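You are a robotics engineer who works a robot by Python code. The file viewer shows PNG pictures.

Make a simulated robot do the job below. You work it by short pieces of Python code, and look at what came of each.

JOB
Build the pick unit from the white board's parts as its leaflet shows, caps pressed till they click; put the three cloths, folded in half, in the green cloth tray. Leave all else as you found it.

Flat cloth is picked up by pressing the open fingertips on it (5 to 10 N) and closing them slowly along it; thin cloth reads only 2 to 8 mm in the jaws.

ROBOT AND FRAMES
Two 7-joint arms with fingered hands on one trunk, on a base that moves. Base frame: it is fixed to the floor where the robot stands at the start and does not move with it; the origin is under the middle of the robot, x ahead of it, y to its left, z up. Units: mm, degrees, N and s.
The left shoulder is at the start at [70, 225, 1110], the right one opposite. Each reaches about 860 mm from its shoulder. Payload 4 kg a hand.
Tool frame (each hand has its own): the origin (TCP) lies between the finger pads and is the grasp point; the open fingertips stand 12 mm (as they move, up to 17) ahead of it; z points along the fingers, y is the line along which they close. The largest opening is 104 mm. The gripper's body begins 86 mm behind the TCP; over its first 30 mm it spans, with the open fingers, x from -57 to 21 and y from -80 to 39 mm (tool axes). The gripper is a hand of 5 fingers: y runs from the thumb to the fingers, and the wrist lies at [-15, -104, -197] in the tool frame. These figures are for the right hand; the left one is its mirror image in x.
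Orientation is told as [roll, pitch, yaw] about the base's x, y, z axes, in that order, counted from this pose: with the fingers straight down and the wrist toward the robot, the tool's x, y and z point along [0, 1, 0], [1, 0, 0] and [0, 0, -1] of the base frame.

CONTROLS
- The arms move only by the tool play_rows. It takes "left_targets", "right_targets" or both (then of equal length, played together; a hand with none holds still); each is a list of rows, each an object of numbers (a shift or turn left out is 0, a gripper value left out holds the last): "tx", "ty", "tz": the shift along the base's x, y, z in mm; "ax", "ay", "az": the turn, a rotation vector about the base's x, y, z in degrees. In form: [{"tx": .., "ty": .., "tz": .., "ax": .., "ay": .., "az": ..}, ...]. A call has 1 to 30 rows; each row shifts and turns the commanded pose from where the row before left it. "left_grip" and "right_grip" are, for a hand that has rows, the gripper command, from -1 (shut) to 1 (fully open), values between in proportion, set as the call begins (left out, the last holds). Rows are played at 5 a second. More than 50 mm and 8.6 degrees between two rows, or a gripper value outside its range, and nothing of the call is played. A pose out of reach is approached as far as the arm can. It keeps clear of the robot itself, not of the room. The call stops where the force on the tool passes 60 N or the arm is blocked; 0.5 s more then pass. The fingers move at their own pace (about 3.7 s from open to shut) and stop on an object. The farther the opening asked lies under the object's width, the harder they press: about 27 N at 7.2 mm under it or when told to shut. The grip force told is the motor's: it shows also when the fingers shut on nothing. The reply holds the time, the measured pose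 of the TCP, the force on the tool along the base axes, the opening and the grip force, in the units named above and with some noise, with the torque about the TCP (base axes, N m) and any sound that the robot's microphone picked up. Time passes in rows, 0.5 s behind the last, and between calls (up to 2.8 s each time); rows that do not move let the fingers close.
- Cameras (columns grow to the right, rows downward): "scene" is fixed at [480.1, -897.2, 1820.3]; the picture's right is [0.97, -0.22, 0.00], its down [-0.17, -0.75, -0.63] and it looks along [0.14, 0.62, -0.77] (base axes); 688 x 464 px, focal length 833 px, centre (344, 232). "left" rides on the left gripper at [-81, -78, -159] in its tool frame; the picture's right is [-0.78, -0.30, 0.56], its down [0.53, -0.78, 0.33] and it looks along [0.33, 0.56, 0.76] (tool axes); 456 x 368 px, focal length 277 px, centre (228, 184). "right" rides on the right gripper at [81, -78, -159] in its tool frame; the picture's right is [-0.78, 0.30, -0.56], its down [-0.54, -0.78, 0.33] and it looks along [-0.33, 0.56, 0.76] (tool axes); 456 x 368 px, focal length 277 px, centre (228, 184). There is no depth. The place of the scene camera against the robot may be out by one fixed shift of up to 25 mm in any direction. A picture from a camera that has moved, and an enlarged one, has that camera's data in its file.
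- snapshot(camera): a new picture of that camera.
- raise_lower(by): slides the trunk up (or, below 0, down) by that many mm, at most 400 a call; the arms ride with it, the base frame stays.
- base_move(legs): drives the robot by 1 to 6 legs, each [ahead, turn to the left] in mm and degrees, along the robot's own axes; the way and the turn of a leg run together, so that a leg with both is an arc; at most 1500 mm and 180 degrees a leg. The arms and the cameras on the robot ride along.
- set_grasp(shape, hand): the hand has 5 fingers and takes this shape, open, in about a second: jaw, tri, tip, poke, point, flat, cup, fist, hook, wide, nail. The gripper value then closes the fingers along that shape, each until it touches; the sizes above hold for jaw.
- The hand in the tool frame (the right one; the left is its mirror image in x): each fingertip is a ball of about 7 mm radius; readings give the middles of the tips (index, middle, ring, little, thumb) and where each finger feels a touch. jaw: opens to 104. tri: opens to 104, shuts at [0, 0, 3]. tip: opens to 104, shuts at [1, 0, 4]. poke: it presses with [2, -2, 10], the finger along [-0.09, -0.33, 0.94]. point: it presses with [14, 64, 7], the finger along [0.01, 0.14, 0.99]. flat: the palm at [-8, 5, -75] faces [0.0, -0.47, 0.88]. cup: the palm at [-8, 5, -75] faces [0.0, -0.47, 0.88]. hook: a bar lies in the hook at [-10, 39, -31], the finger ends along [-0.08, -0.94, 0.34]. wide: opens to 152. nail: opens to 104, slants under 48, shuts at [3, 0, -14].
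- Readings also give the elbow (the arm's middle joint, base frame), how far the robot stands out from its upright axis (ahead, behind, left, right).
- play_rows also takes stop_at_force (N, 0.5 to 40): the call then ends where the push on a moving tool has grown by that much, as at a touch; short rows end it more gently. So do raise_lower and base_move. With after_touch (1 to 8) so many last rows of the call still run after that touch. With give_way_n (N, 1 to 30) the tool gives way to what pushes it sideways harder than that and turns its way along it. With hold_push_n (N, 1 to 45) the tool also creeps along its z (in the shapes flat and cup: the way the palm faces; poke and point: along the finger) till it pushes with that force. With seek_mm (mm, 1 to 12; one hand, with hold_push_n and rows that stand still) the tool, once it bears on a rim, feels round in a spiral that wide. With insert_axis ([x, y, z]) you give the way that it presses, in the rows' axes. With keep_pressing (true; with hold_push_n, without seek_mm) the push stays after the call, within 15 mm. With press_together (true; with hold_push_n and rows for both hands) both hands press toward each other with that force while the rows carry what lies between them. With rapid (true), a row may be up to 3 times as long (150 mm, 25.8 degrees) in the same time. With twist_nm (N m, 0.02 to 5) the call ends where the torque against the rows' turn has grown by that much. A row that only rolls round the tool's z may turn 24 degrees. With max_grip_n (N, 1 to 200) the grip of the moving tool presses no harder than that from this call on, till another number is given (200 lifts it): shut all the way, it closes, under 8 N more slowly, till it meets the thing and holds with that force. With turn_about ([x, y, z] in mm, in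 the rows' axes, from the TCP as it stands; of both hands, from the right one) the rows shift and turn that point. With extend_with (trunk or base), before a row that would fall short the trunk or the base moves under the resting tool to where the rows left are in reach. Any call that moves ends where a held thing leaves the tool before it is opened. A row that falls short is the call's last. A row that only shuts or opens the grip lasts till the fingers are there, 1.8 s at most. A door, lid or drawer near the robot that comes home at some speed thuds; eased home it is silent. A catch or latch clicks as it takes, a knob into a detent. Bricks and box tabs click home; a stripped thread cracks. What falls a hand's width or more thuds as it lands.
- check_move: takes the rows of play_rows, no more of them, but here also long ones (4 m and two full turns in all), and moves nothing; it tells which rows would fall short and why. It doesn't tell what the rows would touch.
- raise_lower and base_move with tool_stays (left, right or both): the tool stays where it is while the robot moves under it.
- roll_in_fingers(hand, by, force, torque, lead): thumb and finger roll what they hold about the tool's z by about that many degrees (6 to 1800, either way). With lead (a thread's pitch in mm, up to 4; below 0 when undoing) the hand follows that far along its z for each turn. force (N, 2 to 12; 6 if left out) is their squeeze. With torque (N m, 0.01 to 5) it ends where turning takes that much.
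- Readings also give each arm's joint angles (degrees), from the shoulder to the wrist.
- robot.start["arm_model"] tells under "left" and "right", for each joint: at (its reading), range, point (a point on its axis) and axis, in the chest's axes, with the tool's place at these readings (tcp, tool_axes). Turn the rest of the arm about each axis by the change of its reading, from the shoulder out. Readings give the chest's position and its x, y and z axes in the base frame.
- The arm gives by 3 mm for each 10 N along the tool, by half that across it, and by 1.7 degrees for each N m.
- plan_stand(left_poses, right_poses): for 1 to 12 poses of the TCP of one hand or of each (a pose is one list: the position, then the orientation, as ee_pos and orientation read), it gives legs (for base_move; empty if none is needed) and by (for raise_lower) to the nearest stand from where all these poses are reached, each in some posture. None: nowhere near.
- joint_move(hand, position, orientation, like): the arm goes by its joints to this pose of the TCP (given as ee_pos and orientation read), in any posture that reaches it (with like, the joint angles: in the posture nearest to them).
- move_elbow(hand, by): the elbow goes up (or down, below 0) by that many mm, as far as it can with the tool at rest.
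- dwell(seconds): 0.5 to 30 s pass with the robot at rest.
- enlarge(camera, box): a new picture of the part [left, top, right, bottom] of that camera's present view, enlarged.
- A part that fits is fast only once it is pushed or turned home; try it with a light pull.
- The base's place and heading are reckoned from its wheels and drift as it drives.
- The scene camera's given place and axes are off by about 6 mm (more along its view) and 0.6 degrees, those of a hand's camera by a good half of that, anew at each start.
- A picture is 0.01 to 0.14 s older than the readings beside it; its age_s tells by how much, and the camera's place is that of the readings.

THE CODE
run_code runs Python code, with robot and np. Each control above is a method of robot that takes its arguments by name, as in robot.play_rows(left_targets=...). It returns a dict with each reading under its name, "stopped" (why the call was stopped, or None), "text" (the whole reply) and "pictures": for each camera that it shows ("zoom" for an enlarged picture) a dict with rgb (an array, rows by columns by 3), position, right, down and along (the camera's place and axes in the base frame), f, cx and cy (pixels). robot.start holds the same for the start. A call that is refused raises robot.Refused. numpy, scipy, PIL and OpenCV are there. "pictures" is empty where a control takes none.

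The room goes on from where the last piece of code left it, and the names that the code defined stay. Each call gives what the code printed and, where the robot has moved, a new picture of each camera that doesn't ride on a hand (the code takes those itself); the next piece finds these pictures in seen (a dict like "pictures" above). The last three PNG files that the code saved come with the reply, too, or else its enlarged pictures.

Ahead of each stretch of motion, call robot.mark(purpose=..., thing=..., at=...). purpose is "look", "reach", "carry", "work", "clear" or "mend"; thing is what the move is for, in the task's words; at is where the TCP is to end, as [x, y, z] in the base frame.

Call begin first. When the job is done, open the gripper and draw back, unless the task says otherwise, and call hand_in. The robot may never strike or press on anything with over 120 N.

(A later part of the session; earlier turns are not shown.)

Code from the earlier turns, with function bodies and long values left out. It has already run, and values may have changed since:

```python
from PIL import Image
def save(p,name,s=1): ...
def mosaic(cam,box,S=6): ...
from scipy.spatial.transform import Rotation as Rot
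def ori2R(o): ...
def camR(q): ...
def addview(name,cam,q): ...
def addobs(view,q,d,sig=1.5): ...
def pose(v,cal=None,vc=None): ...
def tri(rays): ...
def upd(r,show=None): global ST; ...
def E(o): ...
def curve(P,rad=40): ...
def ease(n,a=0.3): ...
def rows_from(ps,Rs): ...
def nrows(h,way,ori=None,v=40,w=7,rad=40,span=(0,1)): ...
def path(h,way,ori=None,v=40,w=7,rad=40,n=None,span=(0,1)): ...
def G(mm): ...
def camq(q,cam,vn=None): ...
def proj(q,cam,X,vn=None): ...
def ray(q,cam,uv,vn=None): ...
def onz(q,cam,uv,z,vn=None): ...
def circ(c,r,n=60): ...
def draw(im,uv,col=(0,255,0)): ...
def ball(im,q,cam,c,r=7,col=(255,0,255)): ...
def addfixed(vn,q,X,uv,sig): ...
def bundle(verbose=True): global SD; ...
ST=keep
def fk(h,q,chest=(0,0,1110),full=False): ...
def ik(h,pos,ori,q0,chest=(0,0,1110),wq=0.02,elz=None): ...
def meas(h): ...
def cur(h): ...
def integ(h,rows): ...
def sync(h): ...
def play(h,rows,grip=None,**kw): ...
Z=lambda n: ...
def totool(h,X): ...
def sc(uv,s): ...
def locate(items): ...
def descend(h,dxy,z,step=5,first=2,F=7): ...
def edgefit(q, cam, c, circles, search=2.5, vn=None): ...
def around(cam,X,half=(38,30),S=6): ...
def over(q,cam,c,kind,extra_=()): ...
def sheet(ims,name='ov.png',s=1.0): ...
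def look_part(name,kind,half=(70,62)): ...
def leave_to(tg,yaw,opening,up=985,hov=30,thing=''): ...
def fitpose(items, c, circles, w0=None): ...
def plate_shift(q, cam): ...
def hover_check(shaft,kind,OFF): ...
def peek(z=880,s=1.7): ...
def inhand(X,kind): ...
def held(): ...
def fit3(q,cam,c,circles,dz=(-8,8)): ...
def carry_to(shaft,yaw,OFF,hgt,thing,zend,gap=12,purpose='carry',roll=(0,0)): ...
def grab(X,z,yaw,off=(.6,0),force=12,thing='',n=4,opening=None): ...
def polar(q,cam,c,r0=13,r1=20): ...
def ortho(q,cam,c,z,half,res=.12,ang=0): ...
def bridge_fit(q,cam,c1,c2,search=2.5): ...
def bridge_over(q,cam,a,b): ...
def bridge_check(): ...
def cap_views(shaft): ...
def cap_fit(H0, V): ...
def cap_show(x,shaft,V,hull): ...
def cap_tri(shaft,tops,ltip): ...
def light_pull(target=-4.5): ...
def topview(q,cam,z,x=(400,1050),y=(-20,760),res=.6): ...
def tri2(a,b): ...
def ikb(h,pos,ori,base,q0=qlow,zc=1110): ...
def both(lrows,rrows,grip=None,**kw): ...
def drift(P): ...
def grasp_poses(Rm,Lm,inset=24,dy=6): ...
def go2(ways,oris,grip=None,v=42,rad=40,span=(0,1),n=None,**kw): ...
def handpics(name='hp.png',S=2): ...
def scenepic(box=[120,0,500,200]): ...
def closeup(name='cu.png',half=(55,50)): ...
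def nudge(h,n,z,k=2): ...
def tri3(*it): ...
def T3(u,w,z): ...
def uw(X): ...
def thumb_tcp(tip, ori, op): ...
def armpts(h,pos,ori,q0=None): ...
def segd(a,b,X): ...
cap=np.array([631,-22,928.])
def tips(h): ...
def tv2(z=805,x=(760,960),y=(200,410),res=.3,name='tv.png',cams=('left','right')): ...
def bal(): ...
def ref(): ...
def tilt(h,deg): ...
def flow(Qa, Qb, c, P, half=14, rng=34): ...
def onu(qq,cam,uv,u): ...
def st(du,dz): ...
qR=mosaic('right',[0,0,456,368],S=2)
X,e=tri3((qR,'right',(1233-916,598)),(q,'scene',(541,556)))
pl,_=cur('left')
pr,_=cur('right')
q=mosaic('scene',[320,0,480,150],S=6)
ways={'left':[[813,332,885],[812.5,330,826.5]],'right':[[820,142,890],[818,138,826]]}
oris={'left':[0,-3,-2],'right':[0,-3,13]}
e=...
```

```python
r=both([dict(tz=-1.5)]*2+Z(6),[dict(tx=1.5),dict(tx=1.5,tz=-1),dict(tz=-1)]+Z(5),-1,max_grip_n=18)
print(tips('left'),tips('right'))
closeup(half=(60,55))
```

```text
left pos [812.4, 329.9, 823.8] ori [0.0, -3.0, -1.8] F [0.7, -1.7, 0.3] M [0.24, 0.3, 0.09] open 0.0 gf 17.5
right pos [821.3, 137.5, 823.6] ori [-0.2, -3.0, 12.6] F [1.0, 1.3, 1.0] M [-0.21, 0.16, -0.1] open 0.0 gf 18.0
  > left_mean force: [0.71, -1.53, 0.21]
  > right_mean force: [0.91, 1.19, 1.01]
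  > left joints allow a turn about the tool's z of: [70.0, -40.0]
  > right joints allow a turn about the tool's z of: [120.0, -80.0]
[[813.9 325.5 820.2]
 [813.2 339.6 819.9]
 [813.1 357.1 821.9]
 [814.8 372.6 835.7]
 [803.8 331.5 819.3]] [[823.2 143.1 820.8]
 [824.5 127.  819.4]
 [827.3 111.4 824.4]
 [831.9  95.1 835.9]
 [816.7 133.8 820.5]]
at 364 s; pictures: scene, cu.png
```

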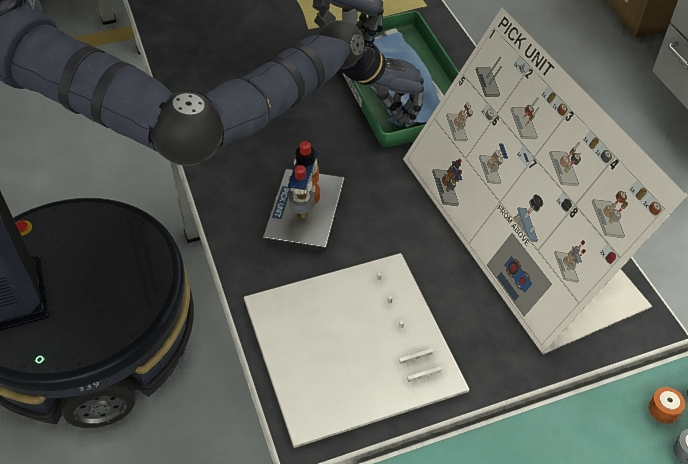

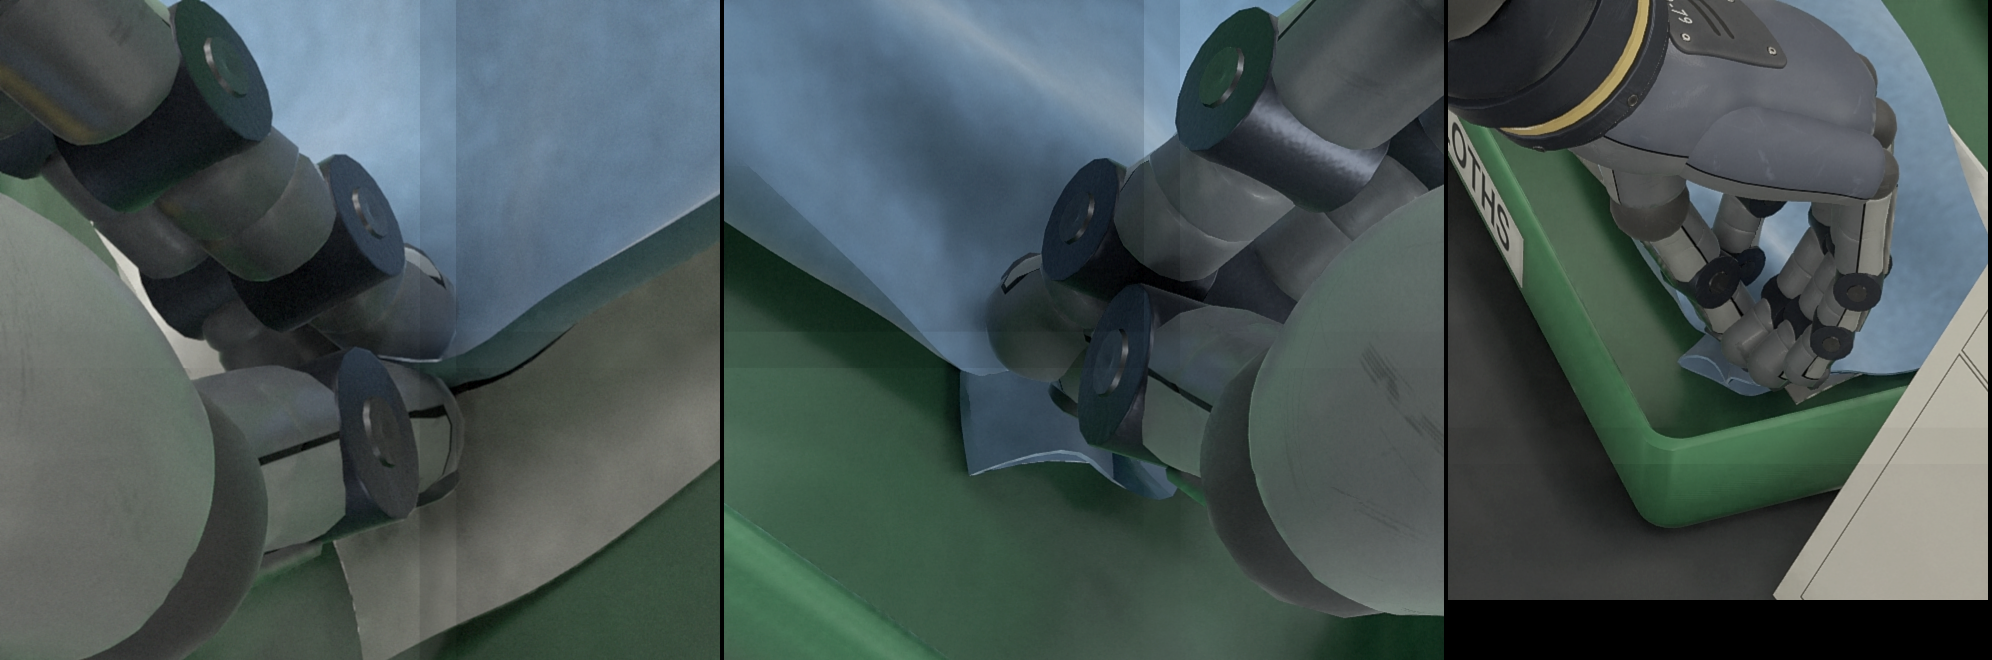

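```python
L=[dict(tz=z,tx=z*.45) for z in(4,8,11,11,7,3)]
R=[dict(tz=z,tx=z*.2) for z in(8,10,7,3,0,0)]
r=upd(robot.play_rows(left_targets=L,right_targets=R,right_grip=G(36)),['left','right'])
integ('left',L);integ('right',R);sync('left');sync('right')
print(tips('left'),tips('right'))
handpics();closeup(half=(60,55))
```

```text
left pos [832.6, 329.7, 867.9] ori [0.0, -3.0, -1.8] F [-0.1, -1.1, -0.6] M [0.21, 0.07, 0.07] open 0.0 gf 17.9
right pos [826.8, 137.0, 851.6] ori [-0.2, -3.0, 12.6] F [-0.8, 1.4, 1.1] M [-0.16, 0.02, -0.17] open 35.3 gf 0.0
  > left joints allow a turn about the tool's z of: [60.0, -30.0]
  > right joints allow a turn about the tool's z of: [120.0, -80.0]
[[834.1 325.3 864.3]
 [833.2 338.7 863.2]
 [833.3 356.9 866. ]
 [835.  372.4 879.8]
 [824.  331.3 863.4]] [[850.  147.8 848.7]
 [853.8 131.8 849.6]
 [858.1 115.8 853.5]
 [862.1 101.1 865.4]
 [801.3 131.6 847.1]]
at 366 s; pictures: scene, hp.png, cu.png
```

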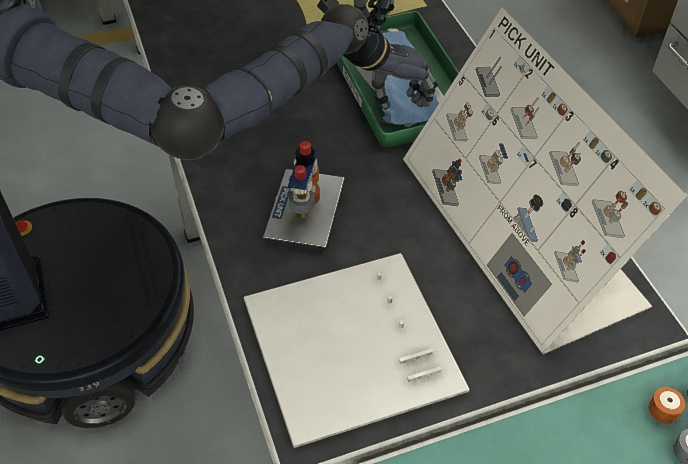

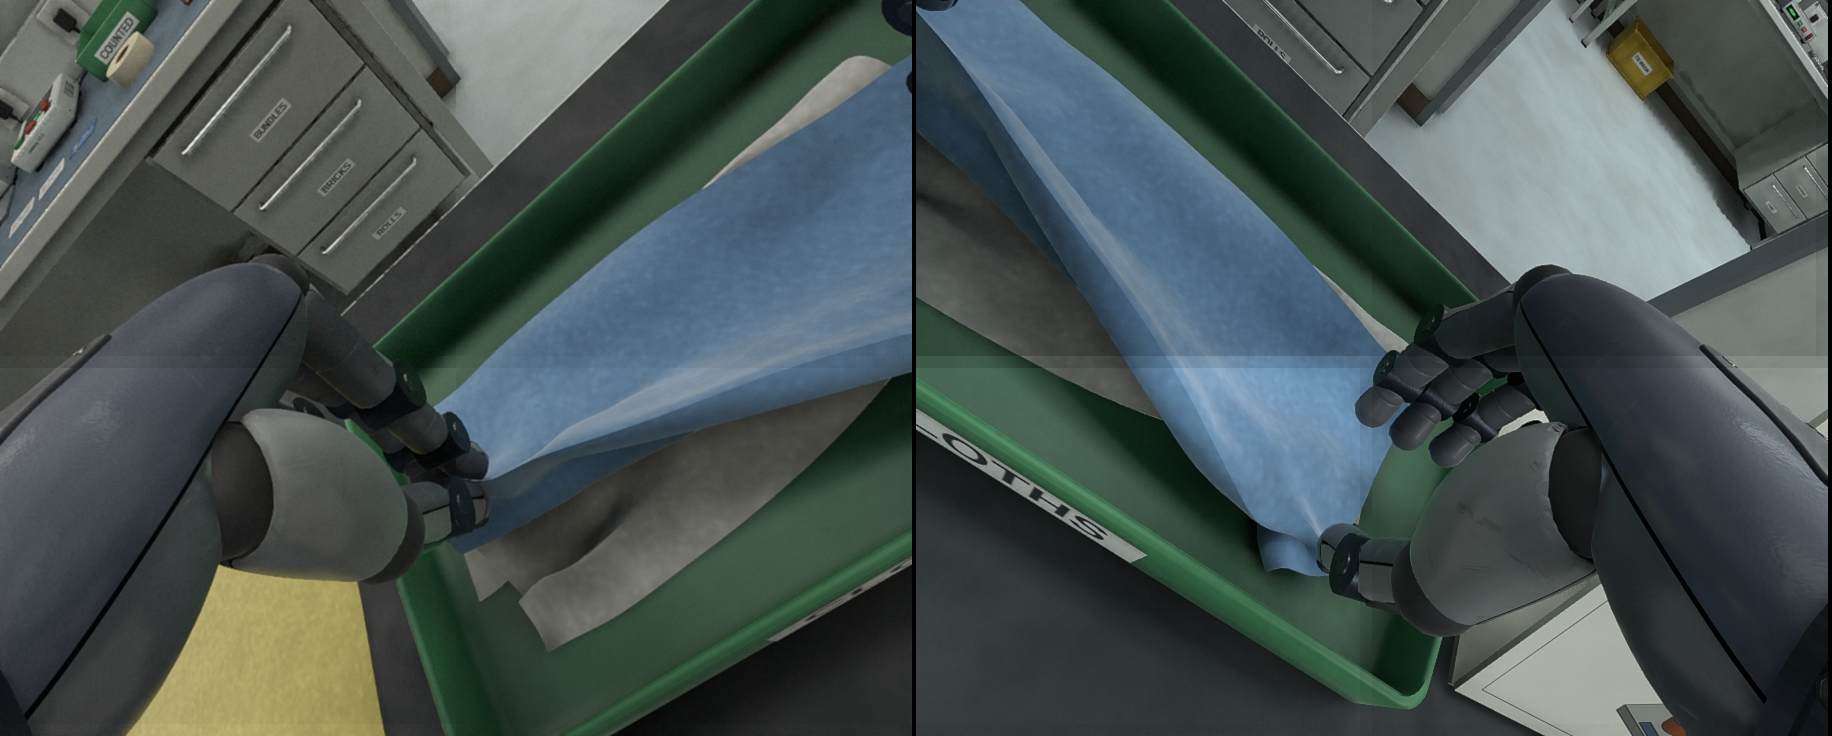

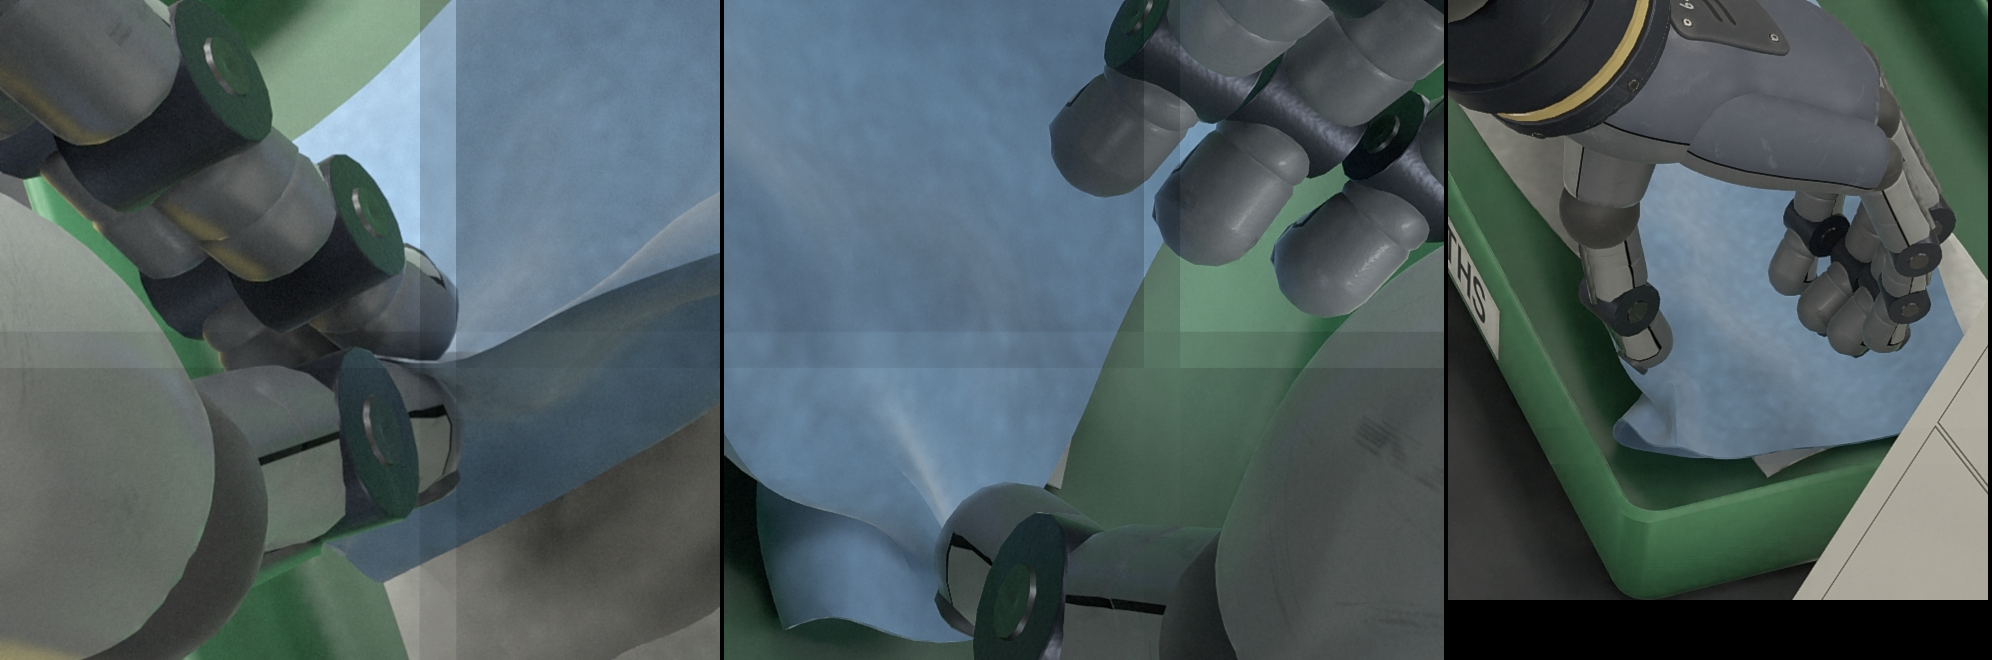

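```python
Q=ref();qS=mosaic('scene',[320,0,480,150],S=6)
rowsI=[]
for z in(826,838,850):
    ims=[topview(Q[c],c,z,x=(770,900),y=(90,350),res=.42) for c in('left','right')]+[topview(qS,'scene',z,x=(770,900),y=(90,350),res=.42)]
    rowsI.append(np.hstack(ims))
Image.fromarray(np.vstack(rowsI)).save('tv.png')
```

```text
at 366 s; pictures: tv.png
```

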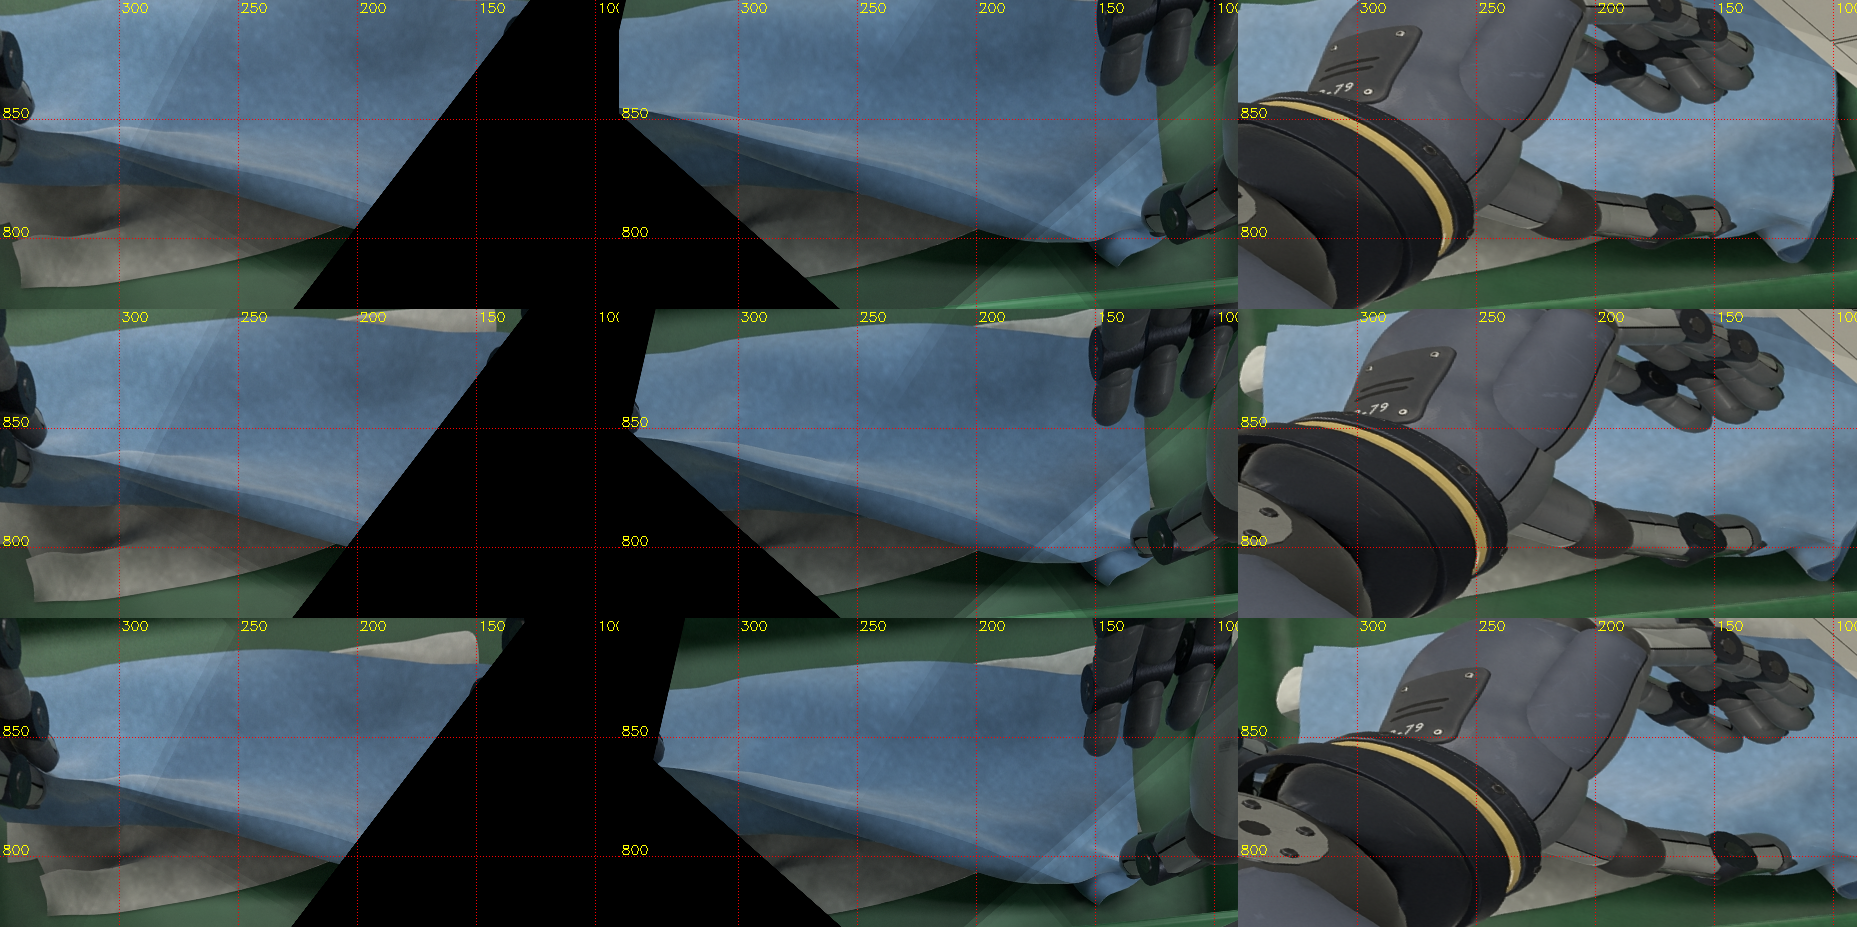

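```python
ways={'left':[[855,318,918]],'right':[[826,150,880],[826,172,885]]}
oris={'left':[0,-3,-10],'right':[0,-3,12]}
r=go2(ways,oris,n=7,rad=15)
print(tips('left'),tips('right'))
handpics()
Q=ref();qS=mosaic('scene',[320,0,480,150],S=6);Image.fromarray(qS['rgb']).save('a.png')
```

```text
left pos [855.5, 317.8, 917.8] ori [0.1, -3.5, -10.2] F [-0.1, -1.1, 1.0] M [0.13, 0.09, 0.0] open 0.0 gf 18.1
right pos [826.3, 172.6, 885.2] ori [-0.2, -3.0, 12.1] F [0.0, 1.4, -0.6] M [-0.12, -0.01, -0.2] open 35.3 gf 0.2
  > left joints allow a turn about the tool's z of: [30.0, -20.0]
  > right joints allow a turn about the tool's z of: [120.0, -90.0]
[[856.3 313.2 914.2]
 [857.5 326.6 913.1]
 [860.1 344.6 915.9]
 [864.  359.7 929.8]
 [847.2 320.6 913.3]] [[849.6 183.2 882.3]
 [853.3 167.1 883.2]
 [857.4 151.1 887.1]
 [861.3 136.4 899. ]
 [800.7 167.4 880.7]]
at 368 s; pictures: scene, hp.png, a.png
```

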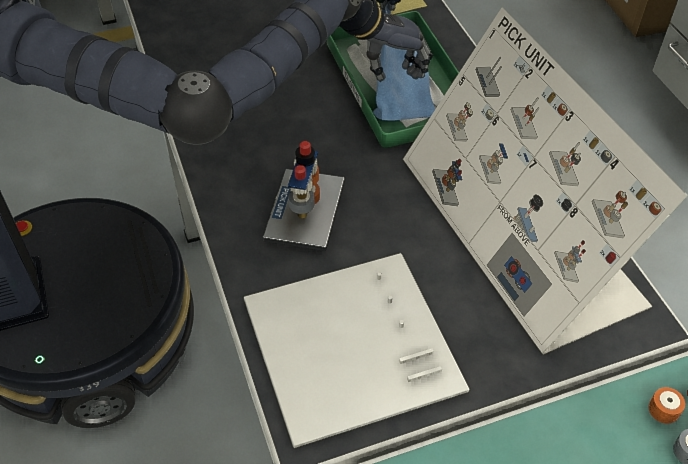

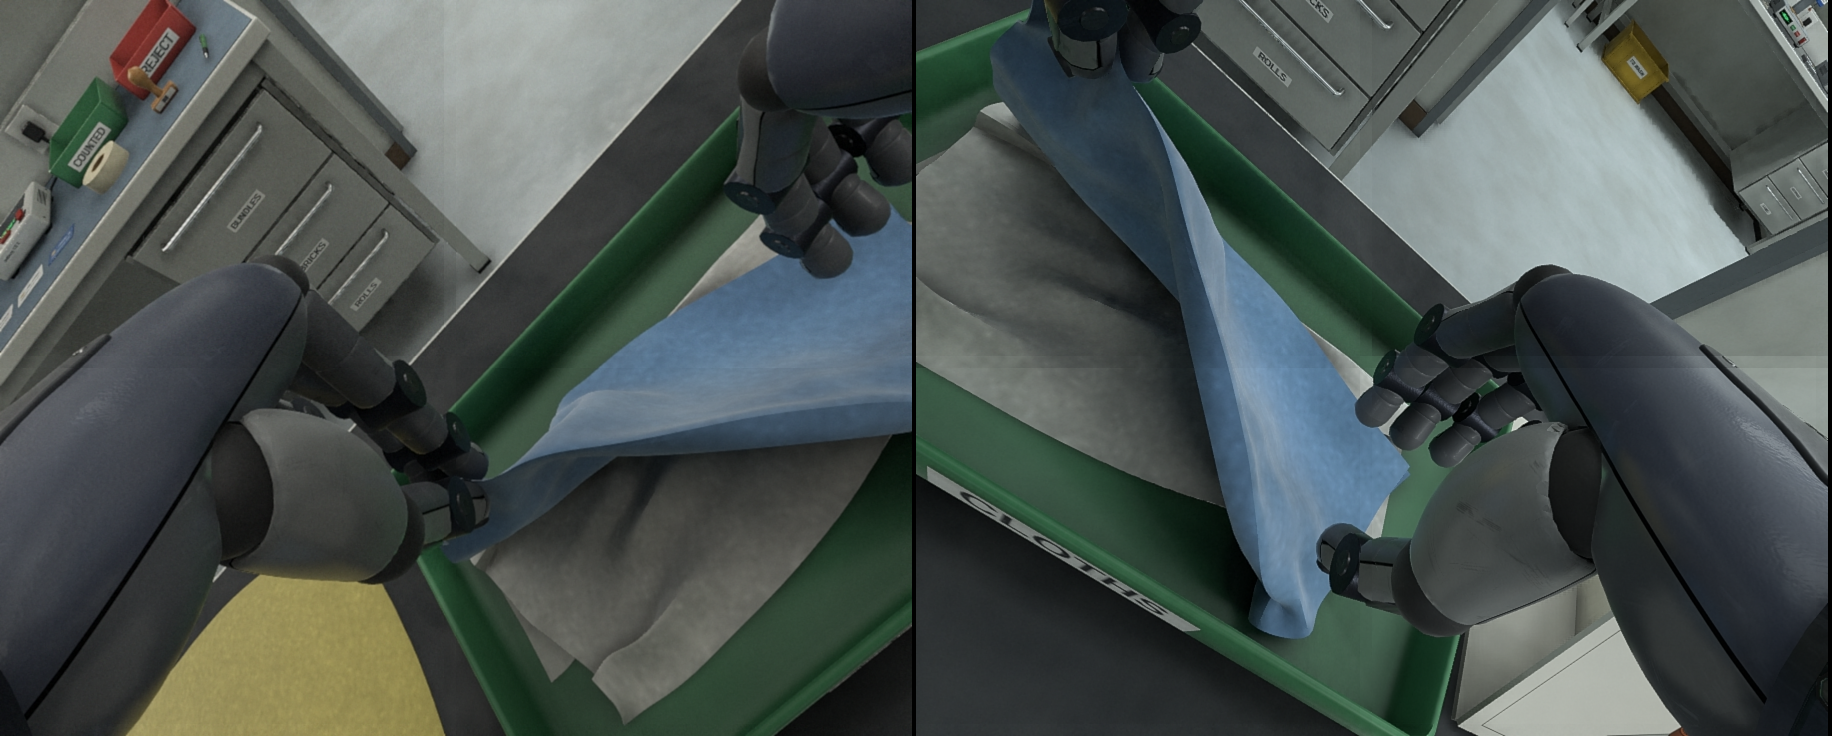

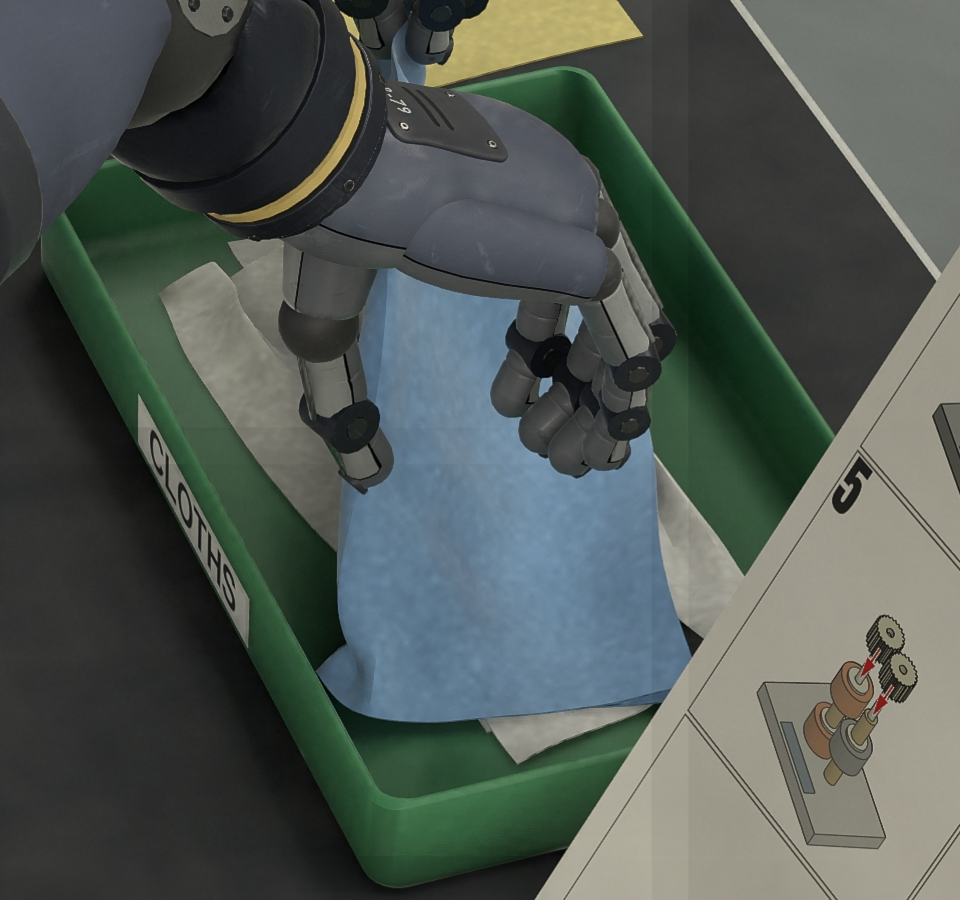

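```python
qR=mosaic('right',[0,0,456,368],S=2);qL=mosaic('left',[0,0,456,368],S=2)
def curve_tri(qa,ca,pts,qb,cb,poly):
    poly=np.array(poly,float);t=np.linspace(0,len(poly)-1,200);PB=np.array([np.interp(t,range(len(poly)),poly[:,k]) for k in(0,1)]).T
    for uv in pts:
        res=[tri3((qa,ca,uv),(qb,cb,tuple(b))) for b in PB[::2]];i=int(np.argmin([e[0] for X,e in res]));print(uv,res[i][0],res[i][1],PB[::2][i].round())
print('near silhouette');curve_tri(qR,'right',[(264,300),(280,380),(295,460),(305,510),(319,555)],qS,'scene',[(378,270),(362,370),(341,490),(338,590),(347,645)])
print('crest');curve_tri(qR,'right',[(285,220),(305,310),(328,400),(350,470),(370,530)],qS,'scene',[(400,290),(405,380),(425,470),(455,550),(490,610)])
print('R/L near sil');curve_tri(qR,'right',[(264,300),(280,380),(295,460)],qL,'left',[(615,457),(750,450),(910,432)])
```

```text
near silhouette
(264, 300) [829. 258. 878.] [1.5, 1.5] [378. 270.]
(280, 380) [819. 237. 867.] [0.2, 0.2] [366. 346.]
(295, 460) [808. 214. 851.] [0.1, 0.1] [349. 443.]
(305, 510) [801. 197. 839.] [0.1, 0.1] [340. 511.]
(319, 555) [797. 180. 825.] [0.1, 0.1] [338. 587.]
crest
(285, 220) [847. 269. 873.] [15.1, 15.1] [400. 290.]
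(305, 310) [834. 246. 880.] [3.2, 3.2] [400. 290.]
(328, 400) [827. 220. 866.] [0.0, 0.0] [405. 380.]
(350, 470) [842. 186. 808.] [1.1, 1.1] [479. 592.]
(370, 530) [821. 171. 838.] [8.4, 8.4] [454. 548.]
R/L near sil
(264, 300) [823. 257. 890.] [0.0, 0.0] [691. 453.]
(280, 380) [813. 237. 878.] [0.0, 0.0] [777. 447.]
(295, 460) [808. 214. 852.] [0.1, 0.1] [860. 438.]
at 368 s; pictures: 3137_zoom.png, 3138_zoom.png, 3139_zoom.png
```

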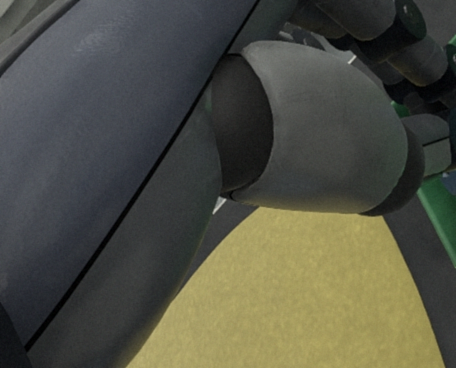

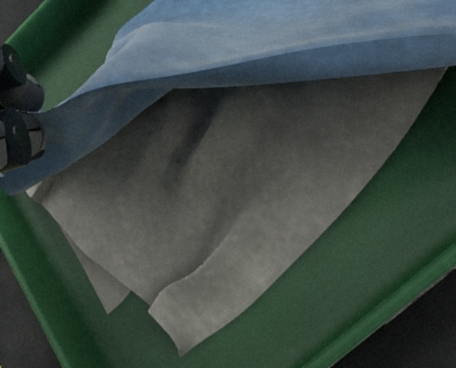

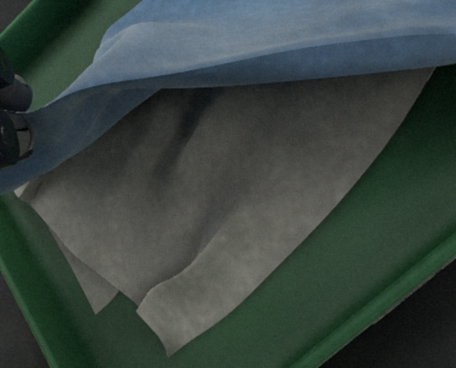

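```python
rows=path('right',[[816,188,865],[814,192,835]],[0,-3,8],n=6,rad=15)
c=robot.check_move(right_targets=rows)['text'];print(c[:200]);assert c.startswith('every row')
r=play('right',rows,G(42))
print(tips('right'))
a=around('right',np.array(ST['right_ee_pos']),(70,60))['rgb']
r=play('right',[dict(tx=1)]*2+Z(7),-1,max_grip_n=18)
print(tips('right'))
sheet([a,around('right',np.array(ST['right_ee_pos']),(70,60))['rgb']],'a.png');handpics()
```

```text
every row is in reach
right fingertips at the last pose, as now bent (base frame): [[838.0, 201.0, 833.0], [840.0, 184.0, 833.0], [843.0, 169.0, 837.0], [846.0, 153.0, 849.0], [788.0, 188.0, 831.0]]
right pos [814.1, 191.9, 835.5] ori [0.3, -3.1, 8.0] F [0.0, 1.4, -0.2] M [-0.17, 0.05, -0.04] open 40.7 gf 0.1
  > right joints allow a turn about the tool's z of: [80.0, -100.0]
[[841.2 202.5 832.4]
 [843.2 184.6 832.9]
 [847.  168.9 837.3]
 [848.8 153.8 848.8]
 [785.3 187.9 830.6]]
right pos [815.7, 191.2, 834.8] ori [0.3, -3.1, 8.0] F [1.1, 1.0, 1.1] M [-0.12, 0.2, 0.04] open 0.0 gf 17.5
  > left_mean force: [-0.26, -1.51, 0.85]
  > right_mean force: [1.73, 2.51, 1.13]
  > right joints allow a turn about the tool's z of: [80.0, -90.0]
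[[821.2 193.5 830. ]
 [819.4 179.1 828.4]
 [819.7 164.4 833.7]
 [821.9 149.8 846. ]
 [810.1 190.3 830.8]]
at 375 s; pictures: scene, a.png, hp.png
```

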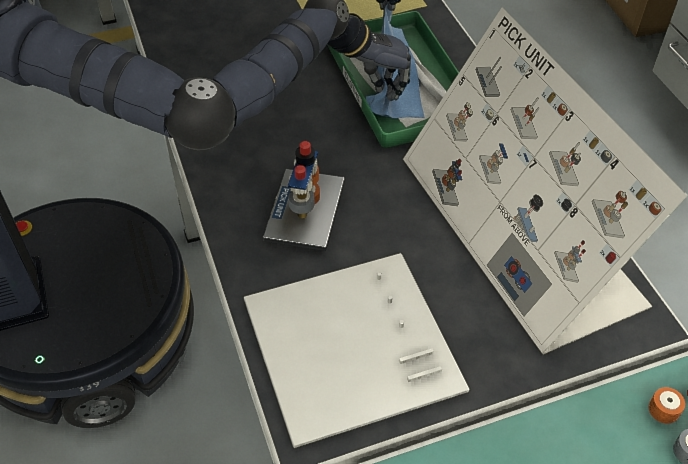

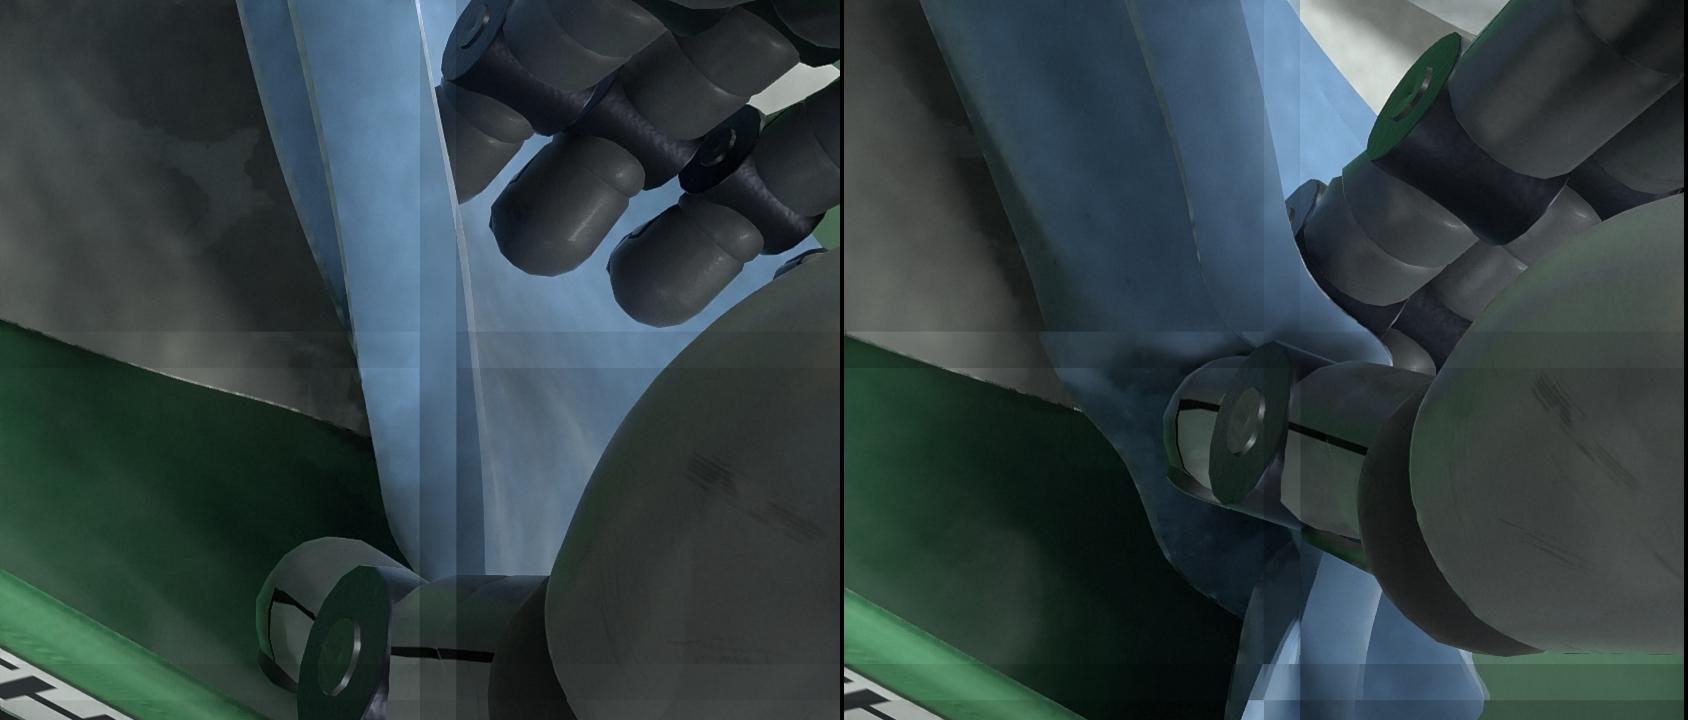

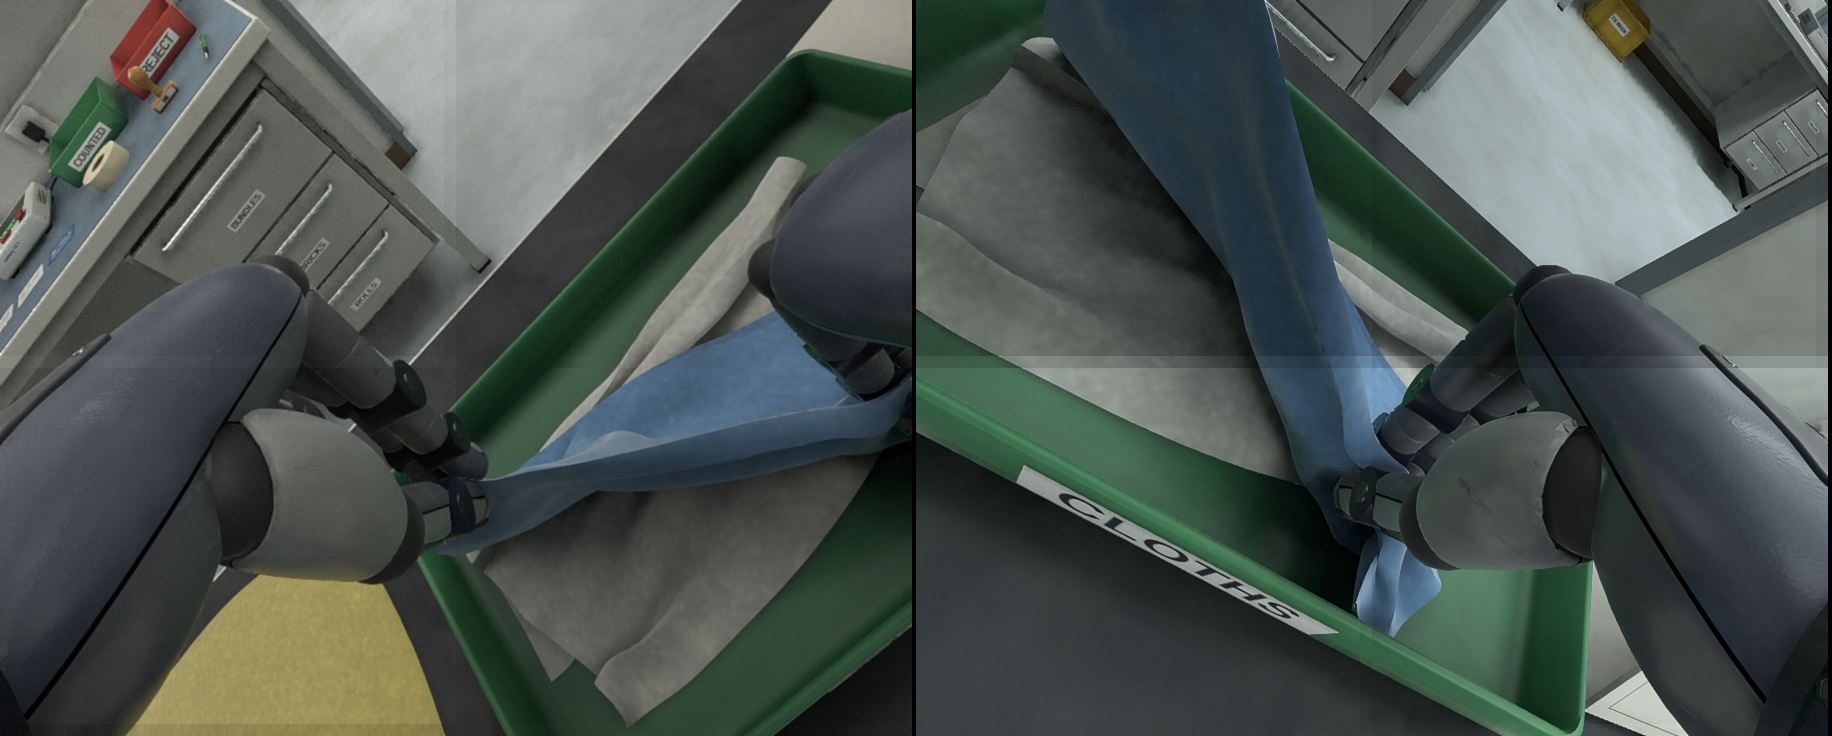

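```python
robot.mark(purpose='mend',thing='blue cloth: back onto the table to spread it',at=[500,470,1010])
def gap(rows):
    P={h:cur(h)[0]+np.cumsum([[r_.get(k,0) for k in('tx','ty','tz')] for r_ in rows[h]],0) for h in rows}
    return np.linalg.norm(P['left']-P['right'],axis=1).round()
def pair_rows(cw,dvec,oris,n,rad=50,span=(0,1),dspan=(0,1)):
    # midpoint follows the way cw; the vector right->left turns to dvec, its length going evenly
    (pl,ql),(pr,qr)=cur('left'),cur('right');pts,L=curve([(pl+pr)/2]+list(cw),rad);s=ease(n)
    C=np.array([np.interp(s*L[-1],L,pts[:,k]) for k in range(3)]).T
    d0=pl-pr;d1=np.array(dvec,float);t=np.clip((s-dspan[0])/(dspan[1]-dspan[0]),0,1)[:,None]
    D=d0*(1-t)+d1*t;D=D/np.linalg.norm(D,axis=1)[:,None]*(np.linalg.norm(d0)*(1-t)+np.linalg.norm(d1)*t)
    u=np.clip((s-span[0])/(span[1]-span[0]),0,1);out={}
    for h,sg,q0 in(('left',1,ql),('right',-1,qr)):
        rv=(E(oris[h])*q0.inv()).as_rotvec();out[h]=rows_from(C+sg*D/2,[Rot.from_rotvec(rv*x)*q0 for x in u])
    return out
def play2(rows,grip=None,**kw):
    c=robot.check_move(left_targets=rows['left'],right_targets=rows['right'])['text'];assert c.startswith('every row'),c
    return both(rows['left'],rows['right'],grip,**kw)
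print(cur('left')[0]-cur('right')[0],np.linalg.norm(cur('left')[0]-cur('right')[0]))
rows=pair_rows([[830,260,1030],[640,460,1040],[520,550,1015]],[-12,152,12],{'left':[0,-18,-14],'right':[0,-18,24]},22,span=(0,.45),dspan=(0,.5))
print(gap(rows),max(np.linalg.norm([r_.get(k,0) for k in('tx','ty','tz')]) for h in rows for r_ in rows[h]))
print(robot.check_move(left_targets=rows['left'],right_targets=rows['right'])['text'])
```

```text
[ 39.8 126.6  83. ] 156.52667504294595
[156. 156. 156. 156. 156. 155. 155. 154. 154. 153. 153. 153. 153. 153. 153. 153. 153. 153. 153. 153. 153. 153.] 39.81848641111857
left hand would fall short: row 21 (row 21: joint 4 at its end (1 is at the shoulder); short by 9.0 mm and 0.0 degrees; the last pose is in reach with the trunk moved by -50.0 mm; with extend_with the robot looks for a place from which the rows are in reach)
left fingertips at the last pose, as now bent (base frame): [[515.0, 621.0, 1018.0], [517.0, 635.0, 1017.0], [521.0, 654.0, 1020.0], [522.0, 669.0, 1033.0], [506.0, 629.0, 1014.0]]
right fingertips at the last pose, as now bent (base frame): [[531.0, 479.0, 1007.0], [533.0, 465.0, 1005.0], [537.0, 450.0, 1009.0], [541.0, 435.0, 1021.0], [521.0, 473.0, 1003.0]]
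at 375 s; pictures: scene
```

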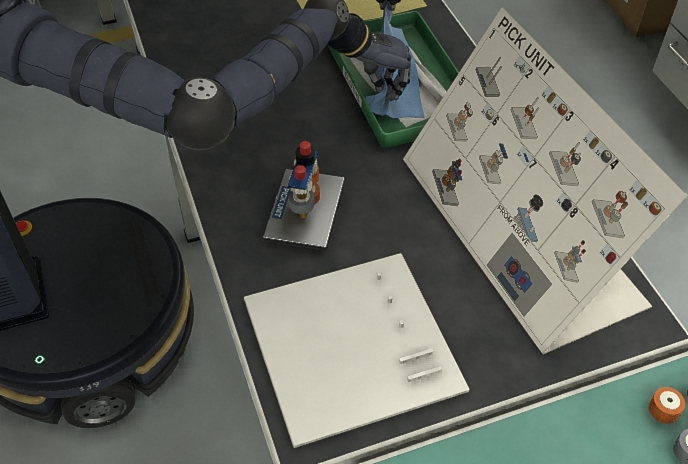

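```python
ori1={'left':[-10,5,-8],'right':[10,5,18]}
rows=pair_rows([[830,260,1030],[640,440,1040],[495,520,1005]],[-14,152,4],ori1,22,span=(0,.5),dspan=(0,.55))
c=robot.check_move(left_targets=rows['left'],right_targets=rows['right'])['text'];print(c)
for h,p in(('left',[488,596,1007]),('right',[502,444,1003])):
    q_,e,P=armpts(h,p,ori1[h]);print(h,np.round(q_),round(e,2),P[3].round(),P[5].round())
```

```text
every row is in reach
left fingertips at the last pose, as now bent (base frame): [[489.0, 591.0, 1004.0], [488.0, 605.0, 1002.0], [491.0, 624.0, 1001.0], [496.0, 640.0, 1011.0], [478.0, 598.0, 1004.0]]
right fingertips at the last pose, as now bent (base frame): [[506.0, 448.0, 999.0], [506.0, 434.0, 996.0], [510.0, 419.0, 998.0], [517.0, 404.0, 1008.0], [494.0, 444.0, 1000.0]]
left [ 93.  76. -70. 137.  89. -77.  53.] 0.01 [ 235.  900. 1122.] [ 408.  657. 1207.]
right [ 98.  18. -79. 124.  72. -91.  97.] 0.01 [ 540.   81. 1161.] [ 434.  370. 1203.]
at 375 s; pictures: scene
```

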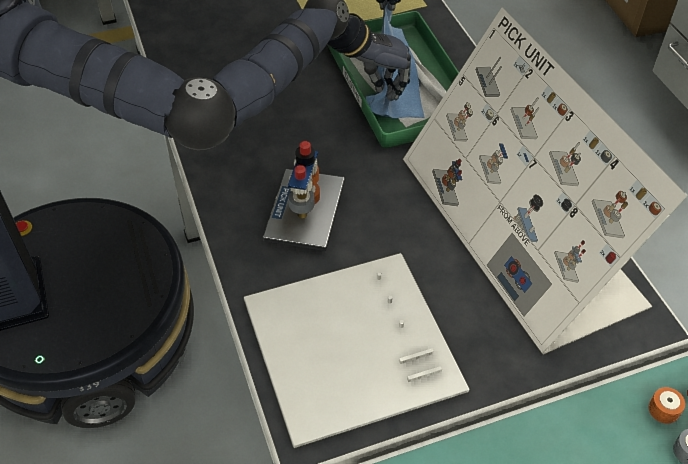

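```python
rows=pair_rows([[832,256,980],[775,290,1025]],[-6,153,10],{'left':[-10,0,-9],'right':[10,0,17]},11,span=(0,.9),dspan=(0,.9))
r=play2(rows)
handpics()
q=mosaic('scene',[260,0,480,160],S=5);Image.fromarray(q['rgb']).save('a.png')
```

```text
left pos [771.6, 366.9, 1030.5] ori [-9.9, 0.3, -9.1] F [1.9, -2.8, 0.4] M [0.38, 0.39, -0.02] open 0.0 gf 17.9
right pos [778.3, 213.9, 1019.9] ori [9.8, 0.2, 17.0] F [0.0, 2.6, 0.7] M [-0.07, -0.02, -0.11] open 0.0 gf 17.9
  > left joints allow a turn about the tool's z of: [80.0, -80.0]
  > right joints allow a turn about the tool's z of: [130.0, -100.0]
at 379 s; pictures: scene, hp.png, a.png
```

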